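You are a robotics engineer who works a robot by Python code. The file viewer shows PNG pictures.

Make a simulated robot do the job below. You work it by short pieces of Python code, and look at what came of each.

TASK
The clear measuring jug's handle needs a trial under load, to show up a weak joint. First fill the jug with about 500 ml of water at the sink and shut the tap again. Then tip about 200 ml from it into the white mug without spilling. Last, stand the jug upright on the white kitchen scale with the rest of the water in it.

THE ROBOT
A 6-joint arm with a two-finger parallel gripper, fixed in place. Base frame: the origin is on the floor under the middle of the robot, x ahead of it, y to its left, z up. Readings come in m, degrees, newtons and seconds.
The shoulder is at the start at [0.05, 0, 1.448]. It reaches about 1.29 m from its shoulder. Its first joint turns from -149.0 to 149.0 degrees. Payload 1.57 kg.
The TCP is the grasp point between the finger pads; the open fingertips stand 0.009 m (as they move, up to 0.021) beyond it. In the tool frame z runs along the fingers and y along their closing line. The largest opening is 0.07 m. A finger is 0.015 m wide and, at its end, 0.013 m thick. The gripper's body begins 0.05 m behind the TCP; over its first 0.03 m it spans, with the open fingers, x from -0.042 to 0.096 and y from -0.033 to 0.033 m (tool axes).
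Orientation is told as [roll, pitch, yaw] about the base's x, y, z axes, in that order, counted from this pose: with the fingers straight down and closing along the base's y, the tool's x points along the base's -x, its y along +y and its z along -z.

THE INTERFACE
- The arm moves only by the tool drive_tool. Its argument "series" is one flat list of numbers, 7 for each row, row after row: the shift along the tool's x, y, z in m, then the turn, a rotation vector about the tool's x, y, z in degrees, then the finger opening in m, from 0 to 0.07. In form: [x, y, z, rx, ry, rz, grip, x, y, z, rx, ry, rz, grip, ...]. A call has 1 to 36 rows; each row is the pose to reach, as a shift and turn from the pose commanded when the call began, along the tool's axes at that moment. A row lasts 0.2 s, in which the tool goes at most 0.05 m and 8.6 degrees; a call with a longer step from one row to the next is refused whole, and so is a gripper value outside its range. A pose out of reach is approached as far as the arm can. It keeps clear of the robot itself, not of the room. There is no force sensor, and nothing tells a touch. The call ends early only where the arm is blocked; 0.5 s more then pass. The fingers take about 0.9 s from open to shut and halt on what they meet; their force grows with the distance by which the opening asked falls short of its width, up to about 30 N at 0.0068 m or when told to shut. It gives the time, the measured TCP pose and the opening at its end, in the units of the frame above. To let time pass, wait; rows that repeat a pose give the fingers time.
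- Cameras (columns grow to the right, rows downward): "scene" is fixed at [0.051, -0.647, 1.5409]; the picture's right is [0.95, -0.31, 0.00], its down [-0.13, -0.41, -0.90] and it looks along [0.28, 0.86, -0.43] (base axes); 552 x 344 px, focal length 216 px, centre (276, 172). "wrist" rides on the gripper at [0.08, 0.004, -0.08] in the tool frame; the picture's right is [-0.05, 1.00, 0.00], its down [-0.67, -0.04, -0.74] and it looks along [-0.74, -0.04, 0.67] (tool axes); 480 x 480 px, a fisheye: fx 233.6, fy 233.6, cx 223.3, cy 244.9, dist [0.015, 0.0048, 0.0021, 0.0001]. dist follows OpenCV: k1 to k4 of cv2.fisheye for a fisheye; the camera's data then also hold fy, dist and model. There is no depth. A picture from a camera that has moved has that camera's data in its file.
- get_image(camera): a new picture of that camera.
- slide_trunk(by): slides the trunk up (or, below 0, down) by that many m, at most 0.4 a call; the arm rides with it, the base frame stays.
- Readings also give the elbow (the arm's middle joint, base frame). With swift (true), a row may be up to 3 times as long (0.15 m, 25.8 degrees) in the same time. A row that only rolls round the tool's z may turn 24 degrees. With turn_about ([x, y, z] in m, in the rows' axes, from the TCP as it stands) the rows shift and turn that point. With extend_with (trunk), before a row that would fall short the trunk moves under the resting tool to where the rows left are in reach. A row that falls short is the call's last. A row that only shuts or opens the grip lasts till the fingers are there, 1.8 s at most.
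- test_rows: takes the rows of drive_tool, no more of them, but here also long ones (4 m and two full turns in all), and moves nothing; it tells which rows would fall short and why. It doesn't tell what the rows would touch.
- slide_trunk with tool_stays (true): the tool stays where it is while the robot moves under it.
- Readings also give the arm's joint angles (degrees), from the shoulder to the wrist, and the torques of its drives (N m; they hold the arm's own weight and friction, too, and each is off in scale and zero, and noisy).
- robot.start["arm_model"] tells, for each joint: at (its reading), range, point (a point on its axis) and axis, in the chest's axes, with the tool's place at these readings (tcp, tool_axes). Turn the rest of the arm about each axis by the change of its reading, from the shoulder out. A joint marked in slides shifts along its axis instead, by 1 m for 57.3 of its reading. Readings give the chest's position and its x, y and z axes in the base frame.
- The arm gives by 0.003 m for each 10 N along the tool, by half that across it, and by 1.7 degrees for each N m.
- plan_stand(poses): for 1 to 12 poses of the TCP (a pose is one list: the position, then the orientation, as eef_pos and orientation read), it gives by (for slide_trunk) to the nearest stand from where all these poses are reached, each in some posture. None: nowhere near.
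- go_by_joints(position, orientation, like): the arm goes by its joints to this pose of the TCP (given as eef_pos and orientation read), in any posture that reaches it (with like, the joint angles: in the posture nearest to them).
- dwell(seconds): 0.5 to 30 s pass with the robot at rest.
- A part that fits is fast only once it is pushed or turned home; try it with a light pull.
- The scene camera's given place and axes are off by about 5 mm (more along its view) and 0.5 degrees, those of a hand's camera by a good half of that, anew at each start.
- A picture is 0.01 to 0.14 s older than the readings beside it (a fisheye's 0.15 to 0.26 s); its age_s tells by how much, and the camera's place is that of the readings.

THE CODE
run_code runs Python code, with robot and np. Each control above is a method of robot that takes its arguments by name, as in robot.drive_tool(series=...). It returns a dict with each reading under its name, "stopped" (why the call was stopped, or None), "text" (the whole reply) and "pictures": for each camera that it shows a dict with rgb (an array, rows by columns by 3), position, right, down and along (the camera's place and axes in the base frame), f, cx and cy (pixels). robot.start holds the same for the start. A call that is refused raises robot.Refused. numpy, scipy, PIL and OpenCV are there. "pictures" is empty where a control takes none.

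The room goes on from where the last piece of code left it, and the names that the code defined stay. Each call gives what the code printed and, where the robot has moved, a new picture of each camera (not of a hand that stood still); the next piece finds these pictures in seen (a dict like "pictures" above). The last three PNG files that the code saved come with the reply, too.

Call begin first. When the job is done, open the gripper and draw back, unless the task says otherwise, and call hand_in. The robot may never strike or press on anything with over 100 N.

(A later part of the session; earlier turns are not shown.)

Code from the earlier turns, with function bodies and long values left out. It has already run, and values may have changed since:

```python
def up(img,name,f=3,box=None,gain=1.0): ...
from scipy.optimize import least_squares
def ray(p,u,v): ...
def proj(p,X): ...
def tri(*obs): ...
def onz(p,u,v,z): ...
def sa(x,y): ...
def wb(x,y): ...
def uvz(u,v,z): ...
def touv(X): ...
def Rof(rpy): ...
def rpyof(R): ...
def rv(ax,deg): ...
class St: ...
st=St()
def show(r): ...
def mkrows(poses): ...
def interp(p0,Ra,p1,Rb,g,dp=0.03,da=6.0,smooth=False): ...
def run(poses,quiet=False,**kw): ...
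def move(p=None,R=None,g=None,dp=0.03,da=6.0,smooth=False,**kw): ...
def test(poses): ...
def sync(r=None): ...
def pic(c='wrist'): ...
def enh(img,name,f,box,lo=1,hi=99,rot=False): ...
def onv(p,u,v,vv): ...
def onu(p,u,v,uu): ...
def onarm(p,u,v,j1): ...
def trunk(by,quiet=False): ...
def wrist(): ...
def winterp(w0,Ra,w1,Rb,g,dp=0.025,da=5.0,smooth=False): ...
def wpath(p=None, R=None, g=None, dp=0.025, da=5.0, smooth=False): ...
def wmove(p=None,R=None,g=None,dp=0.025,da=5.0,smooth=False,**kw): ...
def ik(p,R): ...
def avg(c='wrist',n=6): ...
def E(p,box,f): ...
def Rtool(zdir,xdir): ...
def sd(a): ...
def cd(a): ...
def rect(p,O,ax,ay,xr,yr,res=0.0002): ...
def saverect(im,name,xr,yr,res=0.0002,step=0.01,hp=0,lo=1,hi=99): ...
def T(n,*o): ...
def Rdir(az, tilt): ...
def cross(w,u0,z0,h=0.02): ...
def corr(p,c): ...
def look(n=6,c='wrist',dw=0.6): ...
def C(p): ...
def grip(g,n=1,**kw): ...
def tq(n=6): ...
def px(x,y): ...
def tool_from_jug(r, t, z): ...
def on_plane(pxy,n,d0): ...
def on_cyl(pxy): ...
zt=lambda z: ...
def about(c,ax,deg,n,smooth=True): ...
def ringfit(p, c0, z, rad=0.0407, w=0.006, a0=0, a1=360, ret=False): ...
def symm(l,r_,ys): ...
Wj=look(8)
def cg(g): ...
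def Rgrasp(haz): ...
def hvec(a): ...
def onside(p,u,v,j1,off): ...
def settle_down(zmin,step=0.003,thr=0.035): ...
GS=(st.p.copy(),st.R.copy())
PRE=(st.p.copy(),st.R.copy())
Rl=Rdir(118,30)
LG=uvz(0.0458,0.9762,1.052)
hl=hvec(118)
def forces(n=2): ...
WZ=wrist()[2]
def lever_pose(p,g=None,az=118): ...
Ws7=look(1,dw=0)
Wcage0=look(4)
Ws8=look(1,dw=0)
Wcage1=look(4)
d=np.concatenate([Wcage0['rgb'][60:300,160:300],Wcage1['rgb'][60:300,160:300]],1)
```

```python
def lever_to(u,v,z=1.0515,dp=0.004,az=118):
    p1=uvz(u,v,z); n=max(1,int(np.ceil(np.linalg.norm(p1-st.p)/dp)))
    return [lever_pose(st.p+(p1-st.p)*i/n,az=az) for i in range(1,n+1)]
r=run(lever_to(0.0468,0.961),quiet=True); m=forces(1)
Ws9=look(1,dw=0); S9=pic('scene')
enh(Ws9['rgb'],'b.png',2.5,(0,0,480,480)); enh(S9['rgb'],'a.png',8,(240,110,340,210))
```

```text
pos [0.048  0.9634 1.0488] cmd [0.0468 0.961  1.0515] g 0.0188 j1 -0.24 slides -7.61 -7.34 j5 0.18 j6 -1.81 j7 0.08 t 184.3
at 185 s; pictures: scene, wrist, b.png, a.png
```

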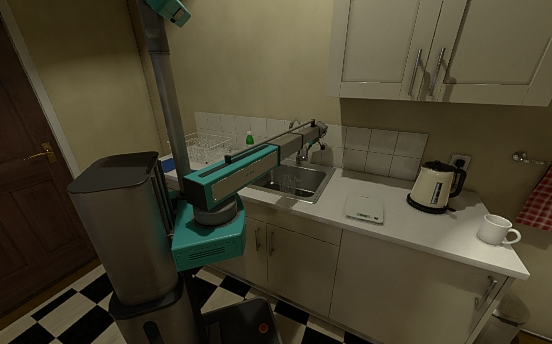

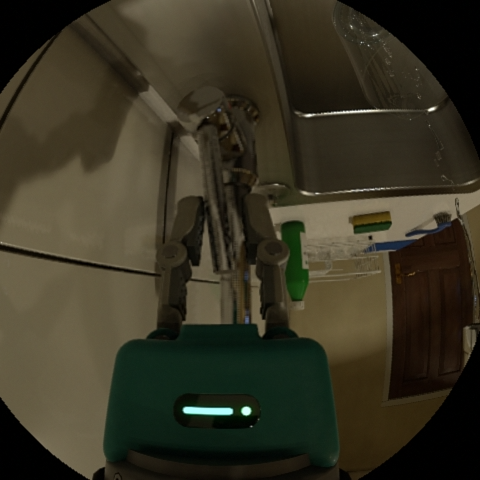

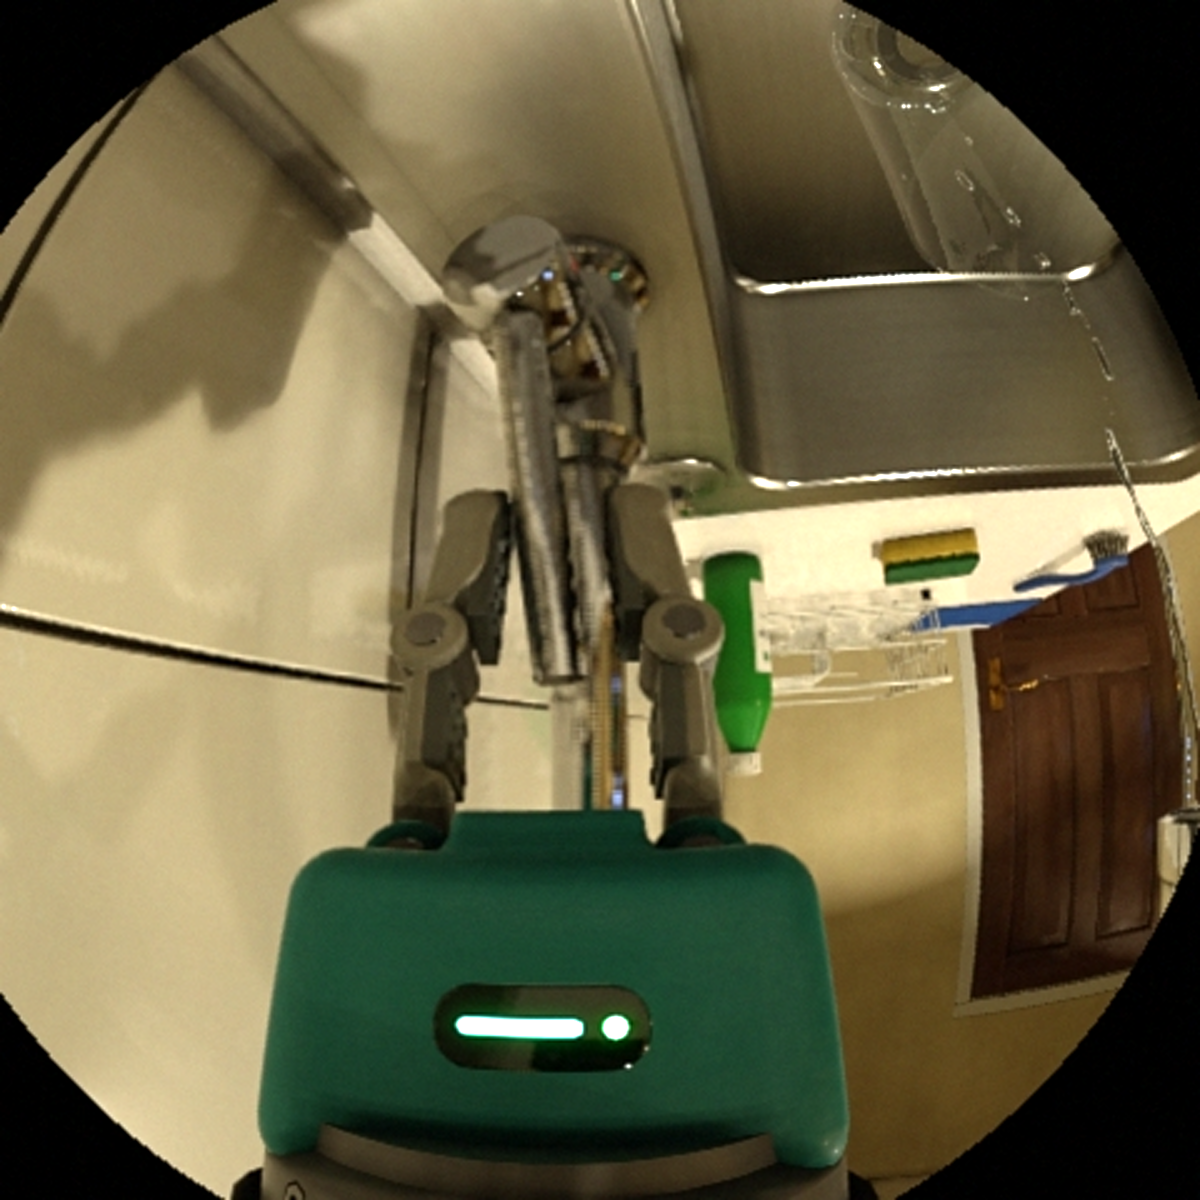

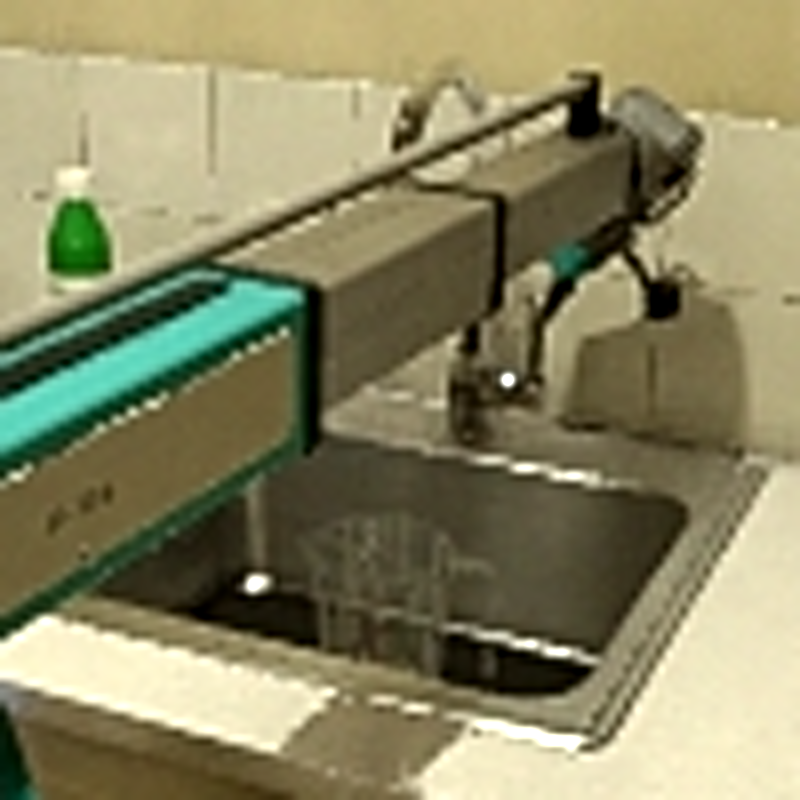

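```python
r=robot.dwell(seconds=6); print(r['time']); Wt1=pic()
r=run(lever_to(0.0468,0.984),quiet=True); print('shut at',r['time']); m=forces(1)
r=run(lever_to(0.0468,0.9855),quiet=True); m=forces(1)
r=run(lever_to(0.0468,0.987),quiet=True); m=forces(1)
r=run(lever_to(0.0468,0.9775),quiet=True); m=forces(1)
Wcage2=look(4)
d=np.concatenate([Wcage0['rgb'][60:300,160:300],Wcage2['rgb'][60:300,160:300]],1)
enh(d,'a.png',4,(0,0,280,240))
d=np.concatenate([Wt1['rgb'][0:150,320:460],Wcage2['rgb'][0:150,320:460]],1)
enh(d,'b.png',5,(0,0,280,150))
```

```text
193.6
shut at 195.3
  pos [0.0451 0.9792 1.0513] cmd [0.0468 0.984  1.0515] g 0.019 j1 0.65 slides 8.59 8.19 j5 0.24 j6 2.11 j7 -0.06 t 196.0
  pos [0.0472 0.9808 1.0503] cmd [0.0468 0.9855 1.0515] g 0.019 j1 1.21 slides 8.80 8.37 j5 0.14 j6 2.23 j7 -0.07 t 197.2
  pos [0.0479 0.9813 1.0519] cmd [0.0468 0.987  1.0515] g 0.019 j1 0.68 slides 9.70 9.24 j5 0.25 j6 2.44 j7 -0.07 t 198.1
  pos [0.0462 0.9778 1.0493] cmd [0.0468 0.9775 1.0515] g 0.0172 j1 -0.10 slides -0.07 0.30 j5 0.46 j6 0.13 j7 0.00 t 199.4
at 200 s; pictures: scene, wrist, a.png, b.png
```

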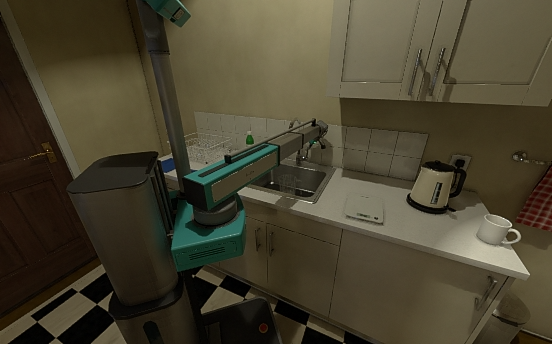

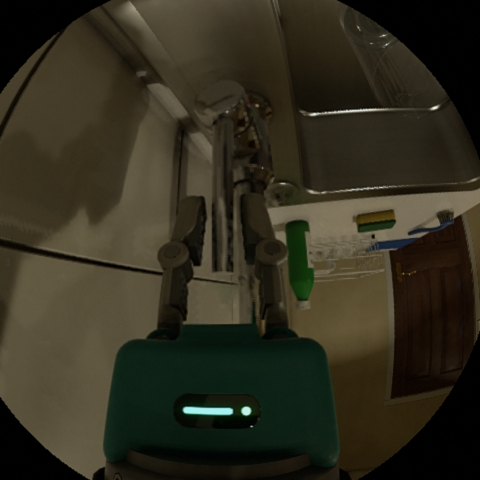

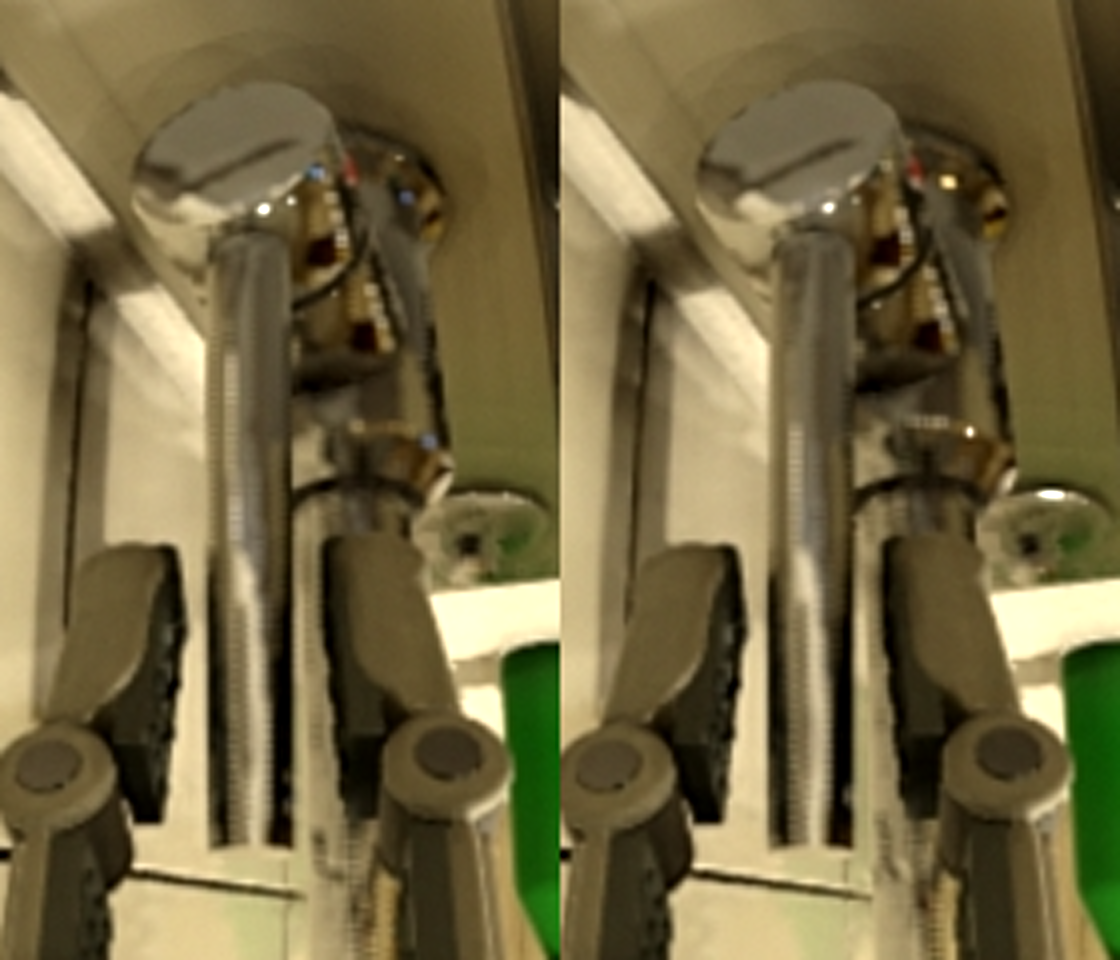

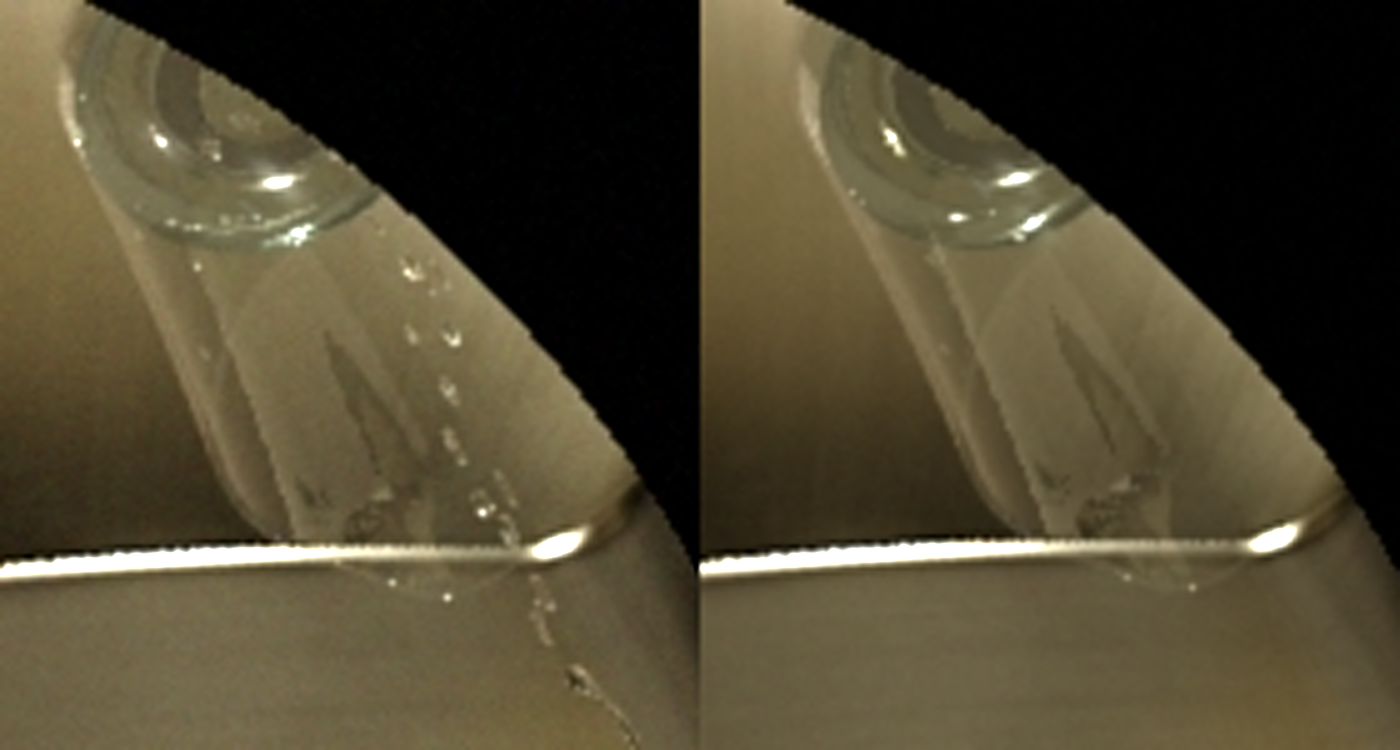

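```python
LN=(st.p.copy(),st.R.copy())
def lever_to_jug():
    wmove(st.p,None,0.035,quiet=True)
    wmove(LG-hl*0.05,Rl,smooth=True,quiet=True)
    wmove(uvz(0.13,0.86,0),Rdir(100,30),0.028,smooth=True,quiet=True)
    wmove(PRE[0],PRE[1],smooth=True,quiet=True)
    trunk(PRE[0][2]-st.p[2]+0.003)
def jug_to_lever():
    trunk(WZ-wrist()[2]-0.001,quiet=True)
    robot.dwell(seconds=0.5)
    wmove(uvz(0.13,0.86,0),Rdir(100,30),smooth=True,quiet=True)
    wmove(LG-hl*0.05,Rl,0.035,smooth=True,quiet=True)
    wmove(LN[0],LN[1],dp=0.01,smooth=True)
lever_to_jug()
Wv1=look(8); show(st.last)
enh(Wv1['rgb'],'a.png',4,(200,60,480,360))
```

```text
t 210.2 pos [0.591, 0.4665, 0.8368] uv [0.088  0.7478 0.8368] ori [2.0, -37.0, 58.8] g 0.0274 stopped None
   q [-37.0, 0.0, 3.9, 3.6, 17.8, -56.9, -27.8] tau [0.1, 0.0, 0.3, 0.18, 0.23, 0.71, 0.03] chest z 0.9845
t 210.8 pos [0.591, 0.4665, 0.8367] uv [0.088  0.7478 0.8367] ori [2.0, -37.0, 58.8] g 0.0274 stopped None
   q [-37.0, 0.0, 3.9, 3.6, 17.8, -56.9, -27.8] tau [-0.15, -0.02, 0.01, 0.03, 0.25, 0.82, 0.02] chest z 0.9845
at 211 s; pictures: scene, wrist, a.png
```

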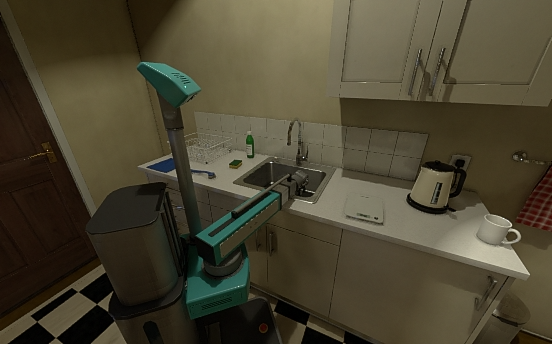

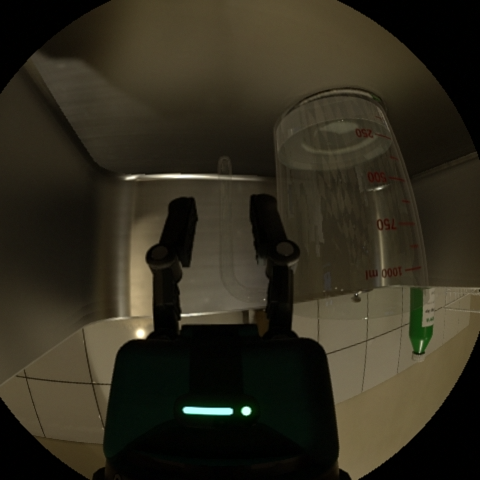

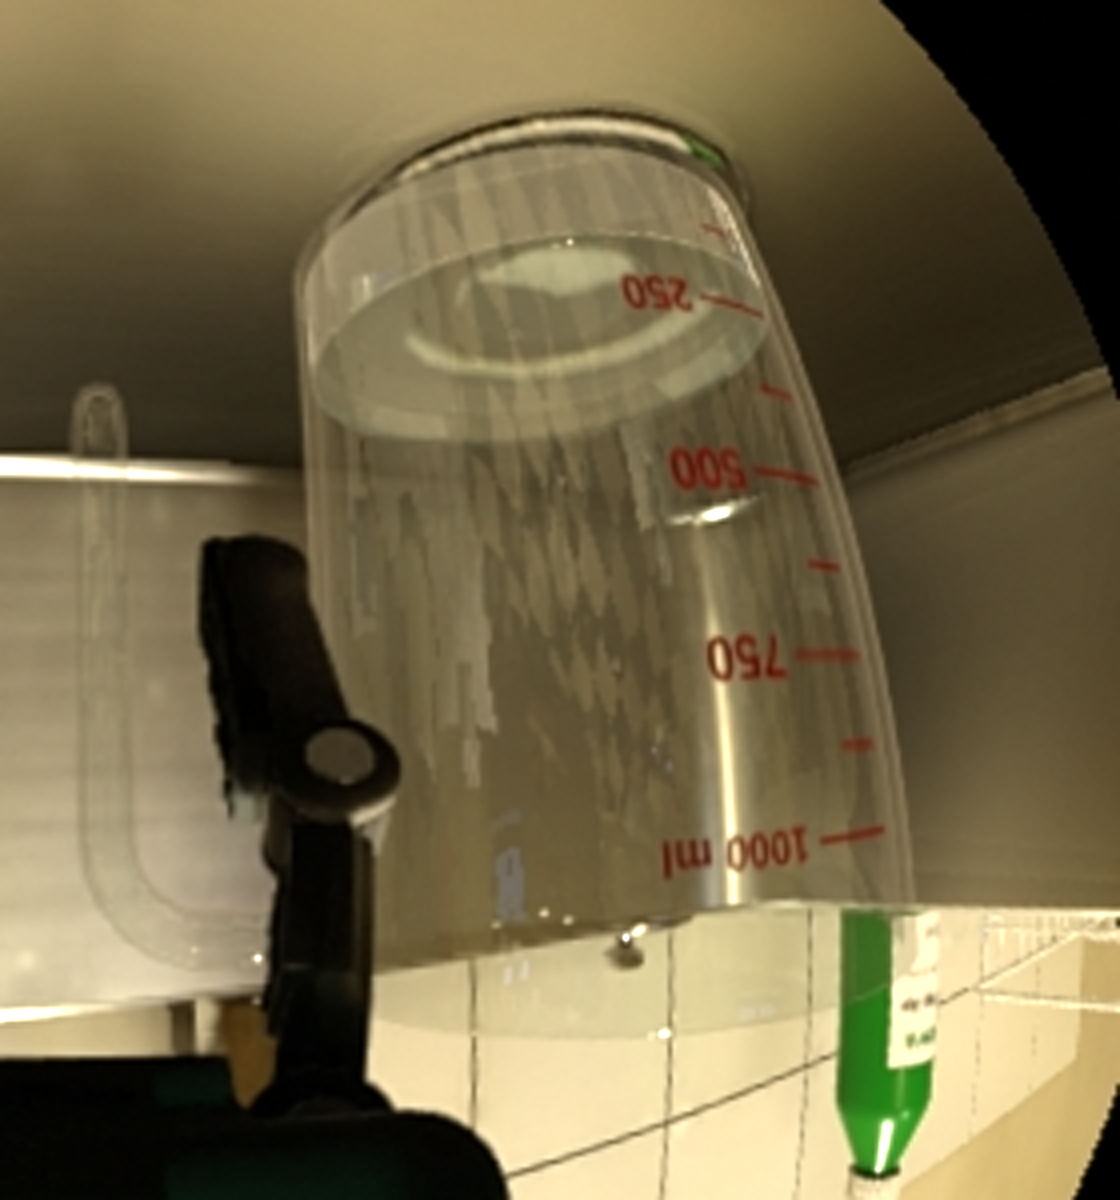

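```python
from scipy.optimize import brentq
ev=E(C(Wv1),(200,60),4)
wpts=[ev(*a) for a in [(313,378),(335,330),(400,280),(480,247),(570,233),(660,238),(720,255),(760,290),(745,355),(680,395),(600,423),(500,441),(420,442),(350,422)]]
def circfit(pts,x0,fixr=None):
    def f(x):
        r=fixr(x[2]) if fixr else x[3]
        out=[]
        for p,a,b in pts:
            X=touv(onz(p,a,b,x[2])); d=X[:2]-x[:2]; Y=uvz(*(x[:2]+d/np.linalg.norm(d)*r),x[2])
            out+=list(proj(p,Y)[0]-[a,b])
        return out
    o=least_squares(f,x0,x_scale=0.001); return o.x,np.abs(o.fun).max()
for rr in (0.048,0.049,0.050,0.051): print(rr,circfit(wpts,[-0.02,0.782,0.765],lambda z:rr))
print('centre from grasp',touv(GS[0]-hvec(-30)*0.095))
def on_cone(o_,c,z0,dr=0):
    oo,d=ray(*o_); 
    F=lambda t:np.linalg.norm(touv(oo+d*t)[:2]-c)-(0.0495+((oo+d*t)[2]-z0)*0.071+dr)
    ts=np.arange(0.02,0.4,0.001); v=np.array([F(t) for t in ts]); i=np.argmax(v<0)
    return touv(oo+d*brentq(F,ts[i-1],ts[i]))
for a in [(702,228),(702,296),(763,388),(755,469),(810,564),(797,655),(842,744),(822,841)]:
    print(on_cone(ev(*a),np.array([-0.0205,0.782]),0.740)-[0,0,0.740])
ej=E(C(Wj),(130,100),4)
for a in [(1024,77),(1024,151),(1086,248),(1080,337),(1131,439),(1114,537),(1134,736)]:
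    print(on_cone(ej(*a),np.array([0.431,0.8475]),0.909)-[0,0,0.909])
```

```text
0.048 (array([-0.0171,  0.7785,  0.765 ]), np.float64(1.4940738123202664))
0.049 (array([-0.0198,  0.7814,  0.7632]), np.float64(1.4940734444947452))
0.05 (array([-0.0225,  0.7842,  0.7614]), np.float64(1.4940731917811263))
0.051 (array([-0.0252,  0.7871,  0.7596]), np.float64(1.4940731196464867))
centre from grasp [-0.02    0.782   0.8357]
[-0.0203  0.7311  0.0197]
[-0.0129  0.7305  0.0359]
[-0.021   0.7288  0.0517]
[-0.0124  0.7283  0.0672]
[-0.0205  0.7267  0.082 ]
[-0.0122  0.7263  0.0963]
[-0.02    0.7247  0.1098]
[-0.0119  0.7244  0.1234]
[0.4457 0.7986 0.0222]
[0.4529 0.8001 0.0384]
[0.4457 0.7963 0.0536]
[0.4535 0.798  0.069 ]
[0.4472 0.7945 0.0835]
[0.4553 0.7966 0.0975]
[0.456  0.7948 0.124 ]
at 211 s; pictures: none, as the robot has not moved
```

```python
tickh=np.array([0.003,0.0197,0.0359,0.0517,0.0672,0.082,0.0963,0.1098,0.1234]); tickv=np.arange(9)*125.
rin=lambda h:0.0478+0.053*h
jug_to_lever()
Wx=look(3); forces(1)
d=np.concatenate([Wcage0['rgb'][60:300,160:300],Wx['rgb'][60:300,160:300]],1)
enh(d,'a.png',3,(0,0,280,240))
```

```text
t 221.1 pos [0.7225, 0.6583, 1.0491] uv [0.0454 0.9764 1.0491] ori [0.3, -29.6, 117.7] g 0.0346 stopped None
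   q [-38.8, 0.0, 12.7, 12.5, 29.1, -84.7, -80.3] tau [-0.05, -0.01, -0.26, 0.18, 0.48, 0.21, 0.03] chest z 1.211
  pos [0.0455 0.9764 1.0491] cmd [0.0468 0.9775 1.0509] g 0.0346 j1 -0.01 slides 0.26 0.04 j5 0.45 j6 0.12 j7 0.00 t 222.2
at 222 s; pictures: scene, wrist, a.png
```

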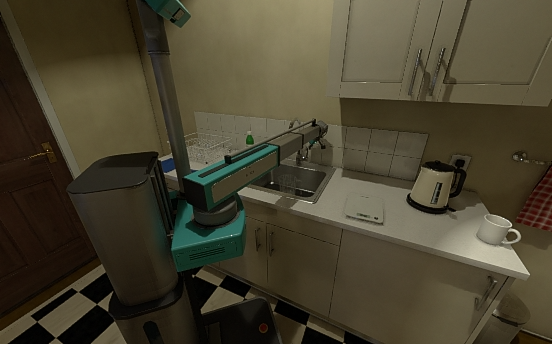

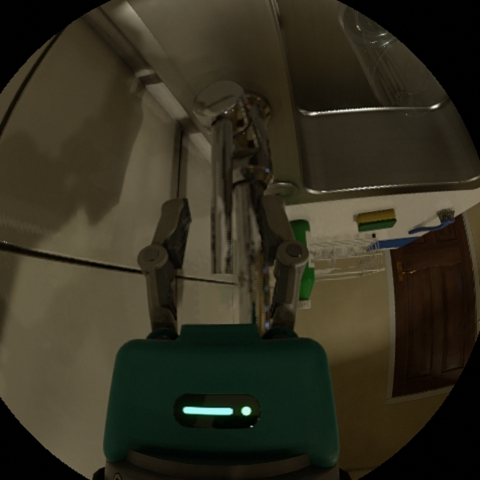

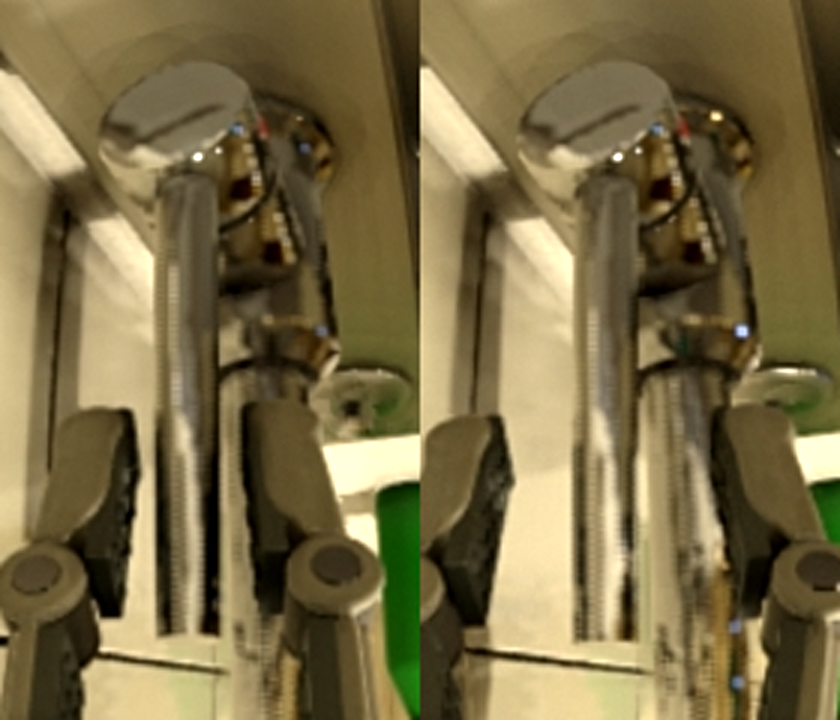

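```python
def burst(T):
    run([(st.p,st.R,0.018)]*2,quiet=True)
    r=run(lever_to(0.0468,0.961),quiet=True); t0=r['time']
    r=robot.dwell(seconds=0.8); print('open',touv(r['eef_pos']),r['joint torques']); Wo_=pic()
    r=robot.dwell(seconds=0.5); rem=T-(r['time']-t0)-1.3
    if rem>0.5: r=robot.dwell(seconds=rem)
    r=run(lever_to(0.0468,0.9865),quiet=True); print('open for',r['time']-t0-0.2); forces(1)
    run(lever_to(0.0468,0.9878),quiet=True); forces(1)
    run(lever_to(0.0468,0.9775),quiet=True)
    return Wo_,look(3)
Wo2,Wc2=burst(19)
d=np.concatenate([Ws9['rgb'][60:300,160:300],Wo2['rgb'][60:300,160:300],Wc2['rgb'][60:300,160:300]],1)
enh(d,'b.png',3,(0,0,420,240))
lever_to_jug()
Wv2=look(8)
enh(Wv2['rgb'],'a.png',4,(200,60,480,360))
```

```text
open [0.0476 0.9636 1.0473] [-0.58, 0.0, -8.56, -8.19, 0.46, -1.97, 0.06]
open for 19.8
  pos [0.046  0.981  1.0503] cmd [0.0468 0.9865 1.0515] g 0.0188 j1 0.60 slides 10.60 10.01 j5 0.26 j6 2.59 j7 -0.07 t 244.8
  pos [0.046  0.9811 1.0503] cmd [0.0468 0.9878 1.0515] g 0.0195 j1 0.43 slides 12.40 11.81 j5 0.37 j6 3.08 j7 -0.07 t 245.7
t 257.8 pos [0.591, 0.466, 0.8359] uv [0.0884 0.7474 0.8359] ori [2.0, -37.1, 58.5] g 0.0277 stopped None
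   q [-37.0, 0.0, 3.9, 3.6, 17.6, -56.7, -27.5] tau [-0.08, 0.0, 0.13, 0.25, 0.21, 0.73, 0.05] chest z 0.9849
at 258 s; pictures: scene, wrist, b.png, a.png
```

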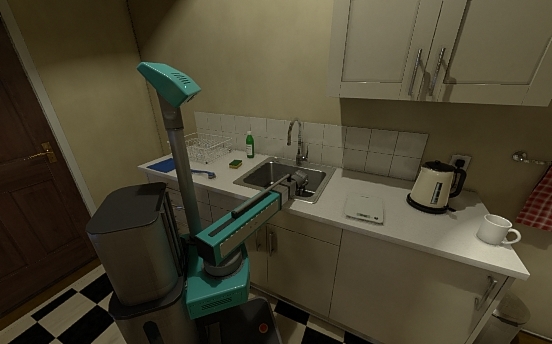

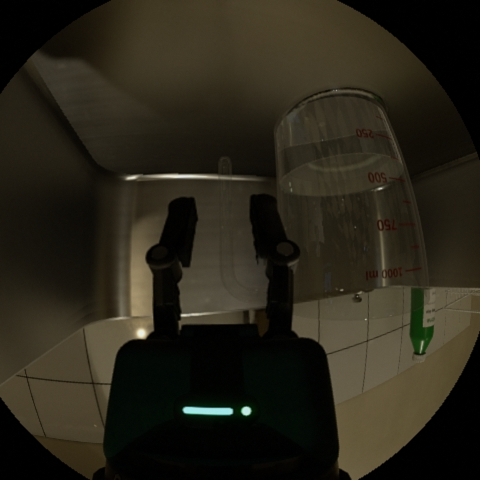

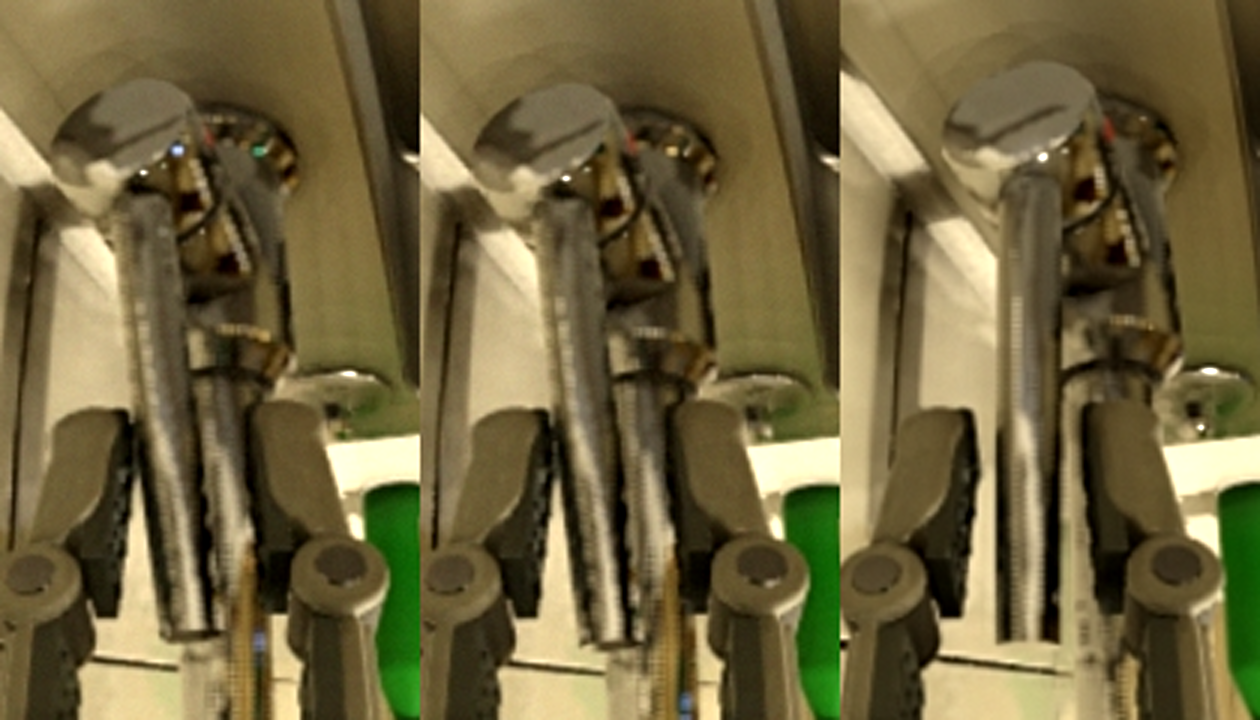

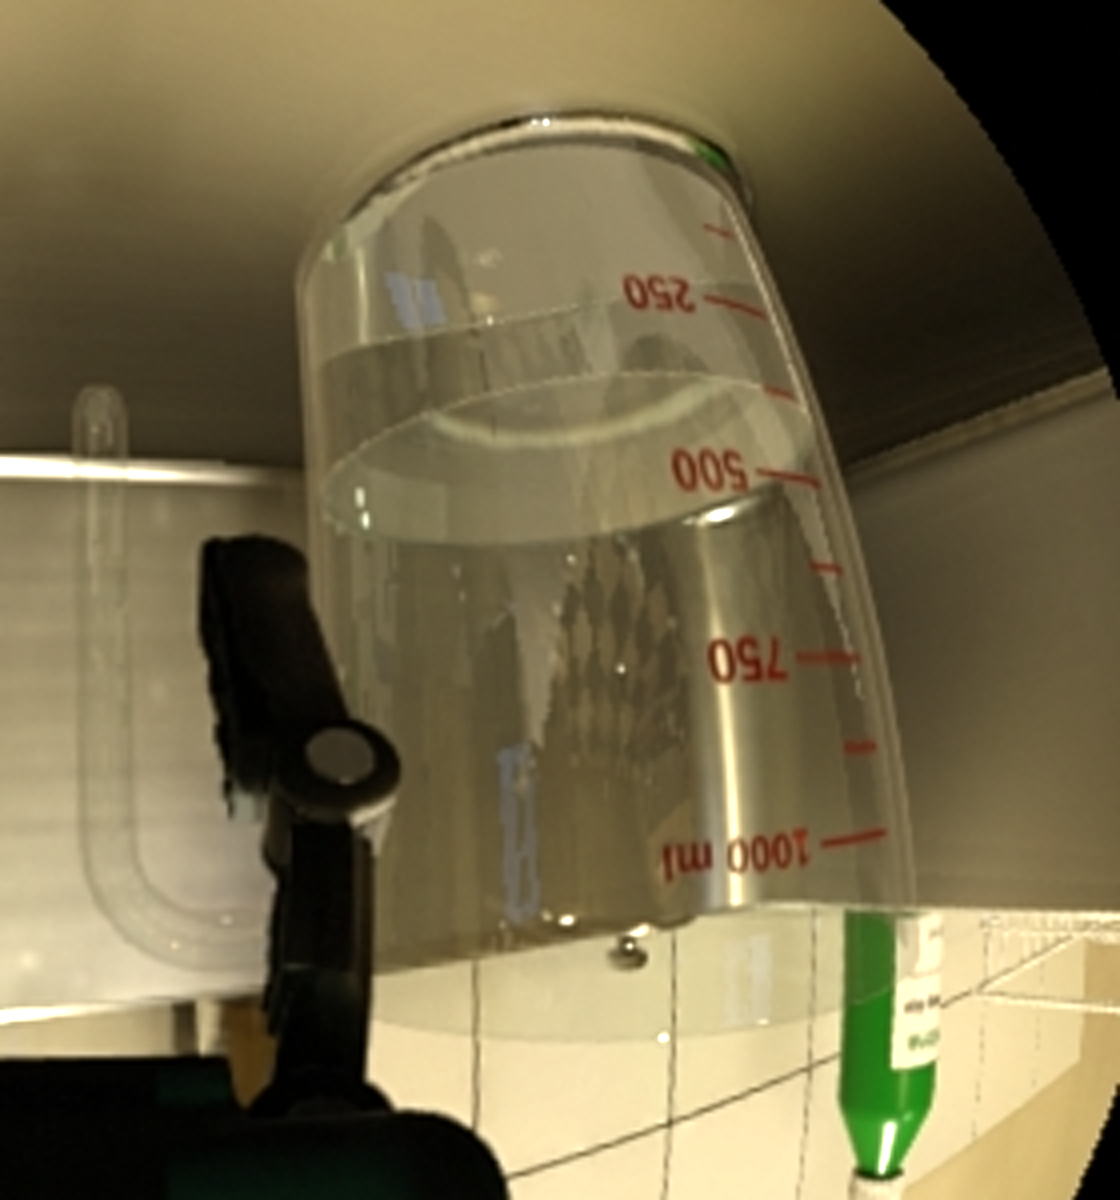

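```python
ev=E(C(Wv2),(200,60),4)
wpts=[ev(*a) for a in [(324,490),(360,448),(430,411),(520,383),(620,373),(700,378),(770,397),(812,425),(780,478),(690,517),(600,536),(500,544),(400,539),(345,522)]]
x,e=circfit(wpts,[-0.02,0.782,0.79],lambda z:rin(z-0.740)); V2=np.interp(x[2]-0.740,tickh,tickv); print(x,e,V2)
print(on_cone(ev(766,390),np.array([-0.0205,0.782]),0.740)-[0,0,0.740])
rate=(V2-152)/19.8; Tn=(502-V2)/max(rate,11.5); print(rate,Tn)
jug_to_lever()
Wo3,Wc3=burst(Tn-0.8)
d=np.concatenate([Wo2['rgb'][60:300,160:300],Wo3['rgb'][60:300,160:300],Wc3['rgb'][60:300,160:300],Wcage0['rgb'][60:300,160:300]],1)
enh(d,'b.png',2.5,(0,0,560,240))
lever_to_jug()
Wv3=look(8)
enh(Wv3['rgb'],'a.png',4,(200,60,480,360))
```

```text
[-0.0187  0.7796  0.7902] 1.8060364306293195 363.03080163724275
[-0.0216  0.7289  0.0506]
10.65812129481024 12.084278118500631
t 269.1 pos [0.7246, 0.6566, 1.0474] uv [0.0481 0.9767 1.0474] ori [0.4, -29.7, 117.7] g 0.0343 stopped None
   q [-38.8, 0.0, 12.7, 12.5, 29.2, -84.8, -80.3] tau [-0.1, -0.01, -0.04, -0.05, 0.46, 0.1, 0.01] chest z 1.2098
open [0.0478 0.9641 1.0466] [-0.17, -0.01, -8.48, -8.16, 0.41, -1.93, 0.07]
open for 11.8
  pos [0.0462 0.9808 1.0489] cmd [0.0468 0.9865 1.0515] g 0.0191 j1 0.49 slides 11.30 10.57 j5 0.33 j6 2.75 j7 -0.06 t 284.2
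  pos [0.0462 0.9809 1.0489] cmd [0.0468 0.9878 1.0515] g 0.0196 j1 0.40 slides 12.80 12.27 j5 0.46 j6 3.21 j7 -0.07 t 285.1
t 297.0 pos [0.5908, 0.4669, 0.8353] uv [0.0876 0.7479 0.8353] ori [2.2, -37.3, 58.9] g 0.0275 stopped None
   q [-36.9, 0.0, 3.9, 3.6, 18.2, -56.8, -28.2] tau [0.01, 0.0, 0.21, 0.27, 0.21, 0.71, 0.03] chest z 0.983
at 298 s; pictures: scene, wrist, b.png, a.png
```

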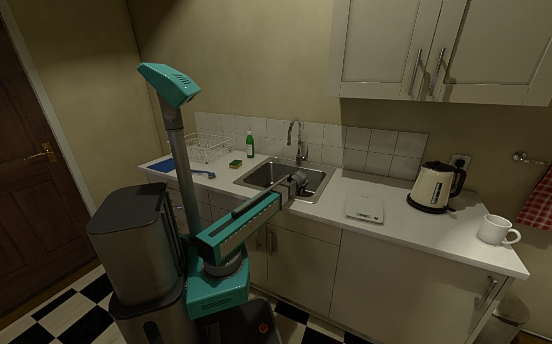

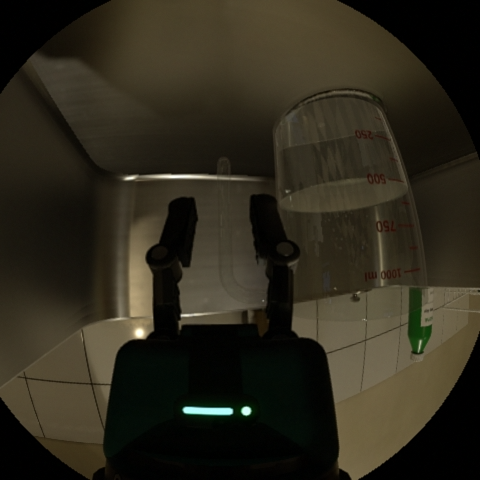

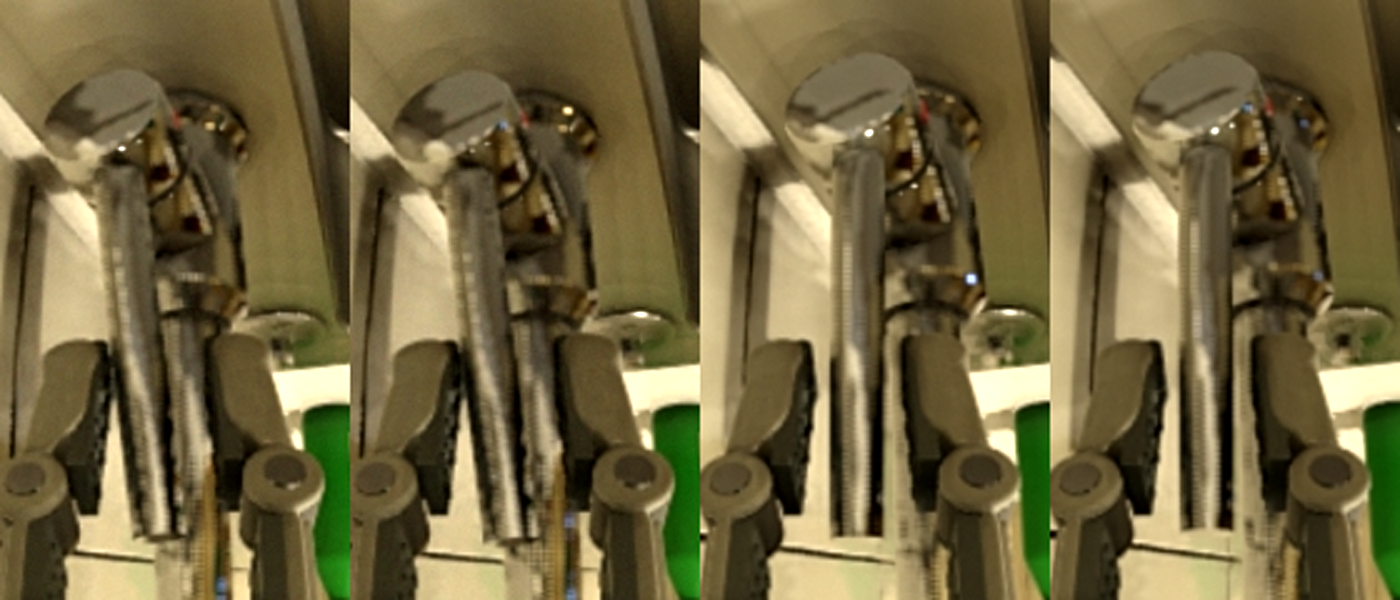

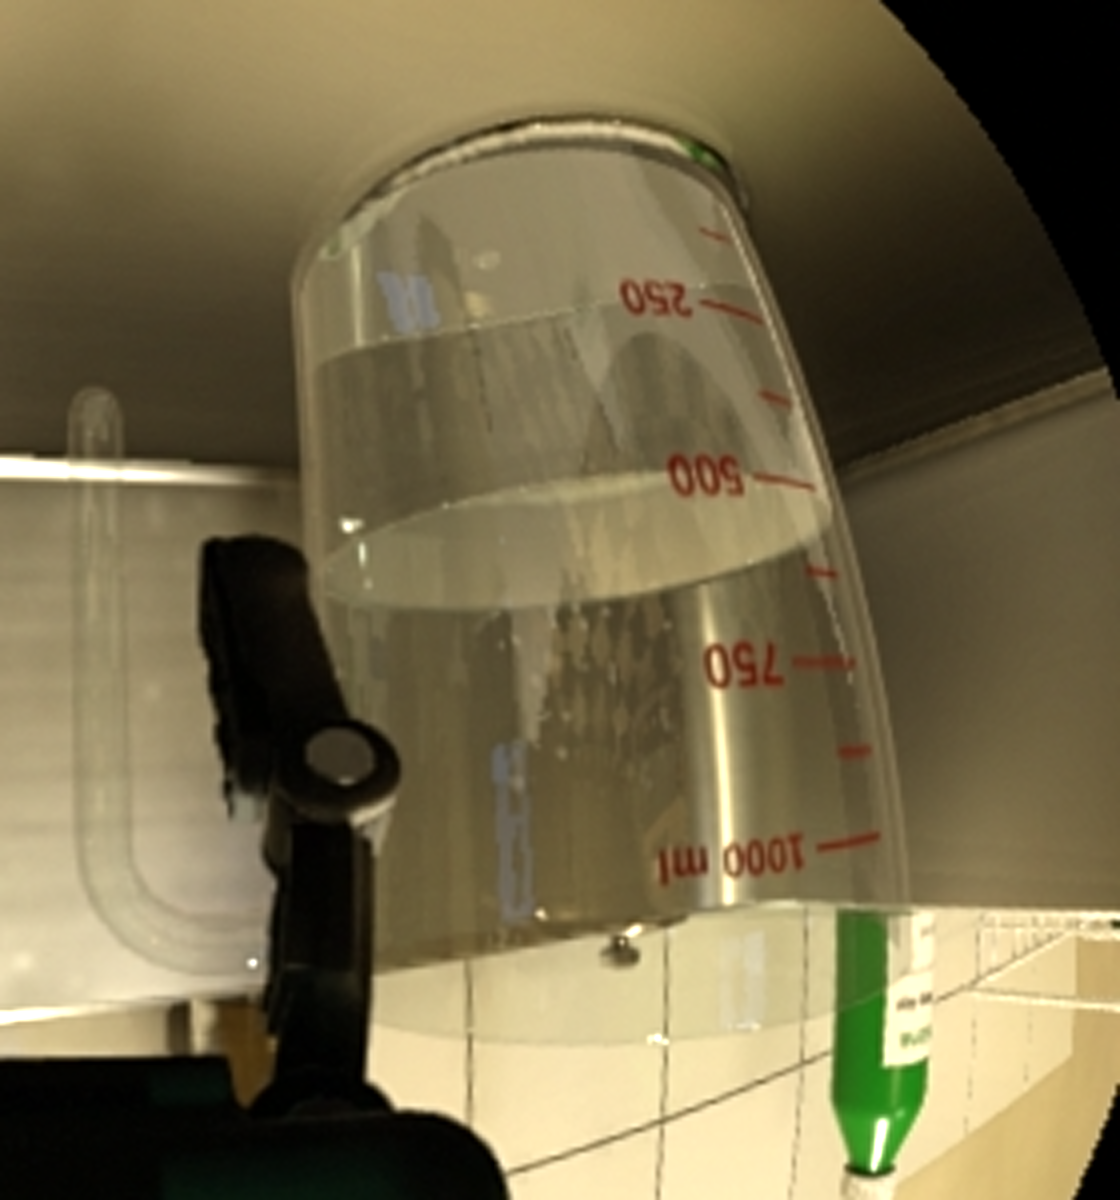

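```python
ev=E(C(Wv3),(200,60),4)
wpts=[ev(*a) for a in [(321,572),(370,535),(450,505),(550,481),(650,471),(800,484),(830,510),(780,551),(700,578),(600,598),(500,607),(400,606),(345,598)]]
x,e=circfit(wpts,[-0.02,0.782,0.80],lambda z:rin(z-0.740)); V3=np.interp(x[2]-0.740,tickh,tickv); print(x,e,V3, on_cone(ev(754,476),np.array([-0.0205,0.782]),0.740)-[0,0,0.740])
r=trunk(1.285-wrist()[2])
r=wmove(uvz(0.47,0.60,0),Rdir(45,0),0.07,dp=0.035,smooth=True); WS=look(4)
r=wmove(uvz(0.88,0.50,0),Rdir(0,0),dp=0.035,smooth=True); M1=look(4)
r=wmove(uvz(0.98,0.50,0),Rdir(55,0),smooth=True); M2=look(4)
enh(WS['rgb'],'a.png',2.5,(0,0,480,480));enh(M1['rgb'],'b.png',2.5,(0,0,480,480));enh(M2['rgb'],'c.png',2.5,(0,0,480,480))
```

```text
[-0.0196  0.7809  0.8073] 1.3504567110431935 501.00386673826597 [-0.0119  0.7283  0.0685]
t 301.3 pos [0.5909, 0.4678, 1.1349] uv [0.087  0.7486 1.1349] ori [2.1, -37.1, 58.9] g 0.0275 stopped None
   q [-37.0, 0.0, 3.9, 3.7, 18.1, -56.8, -28.2] tau [0.3, 0.0, 0.15, 0.16, 0.31, 0.83, -0.03] chest z 1.2829
t 304.9 pos [0.756, 0.0914, 1.0957] uv [0.4699 0.5992 1.0957] ori [-0.2, -0.1, 45.0] g 0.0701 stopped None
   q [-7.4, 0.0, 6.7, 6.5, -0.1, -89.9, -37.6] tau [-0.19, -0.01, -0.25, -0.22, -0.06, -0.1, 0.04] chest z 1.283
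t 309.6 pos [0.9747, -0.269, 1.096] uv [0.8794 0.499  1.096 ] ori [0.1, -0.4, -0.1] g 0.0701 stopped None
   q [16.3, 0.0, 13.9, 13.7, 0.3, -89.7, -16.2] tau [-0.11, -0.02, 0.3, 0.26, -0.04, 0.05, -0.04] chest z 1.283
t 314.0 pos [1.0453, -0.3389, 1.0968] uv [0.9788 0.4995 1.0968] ori [0.2, 0.0, 54.9] g 0.0701 stopped None
   q [18.8, 0.0, 16.5, 16.3, 0.1, -90.0, -73.7] tau [0.32, 0.03, 0.1, -0.02, -0.02, -0.01, -0.04] chest z 1.283
at 315 s; pictures: scene, wrist, a.png, b.png, c.png
```

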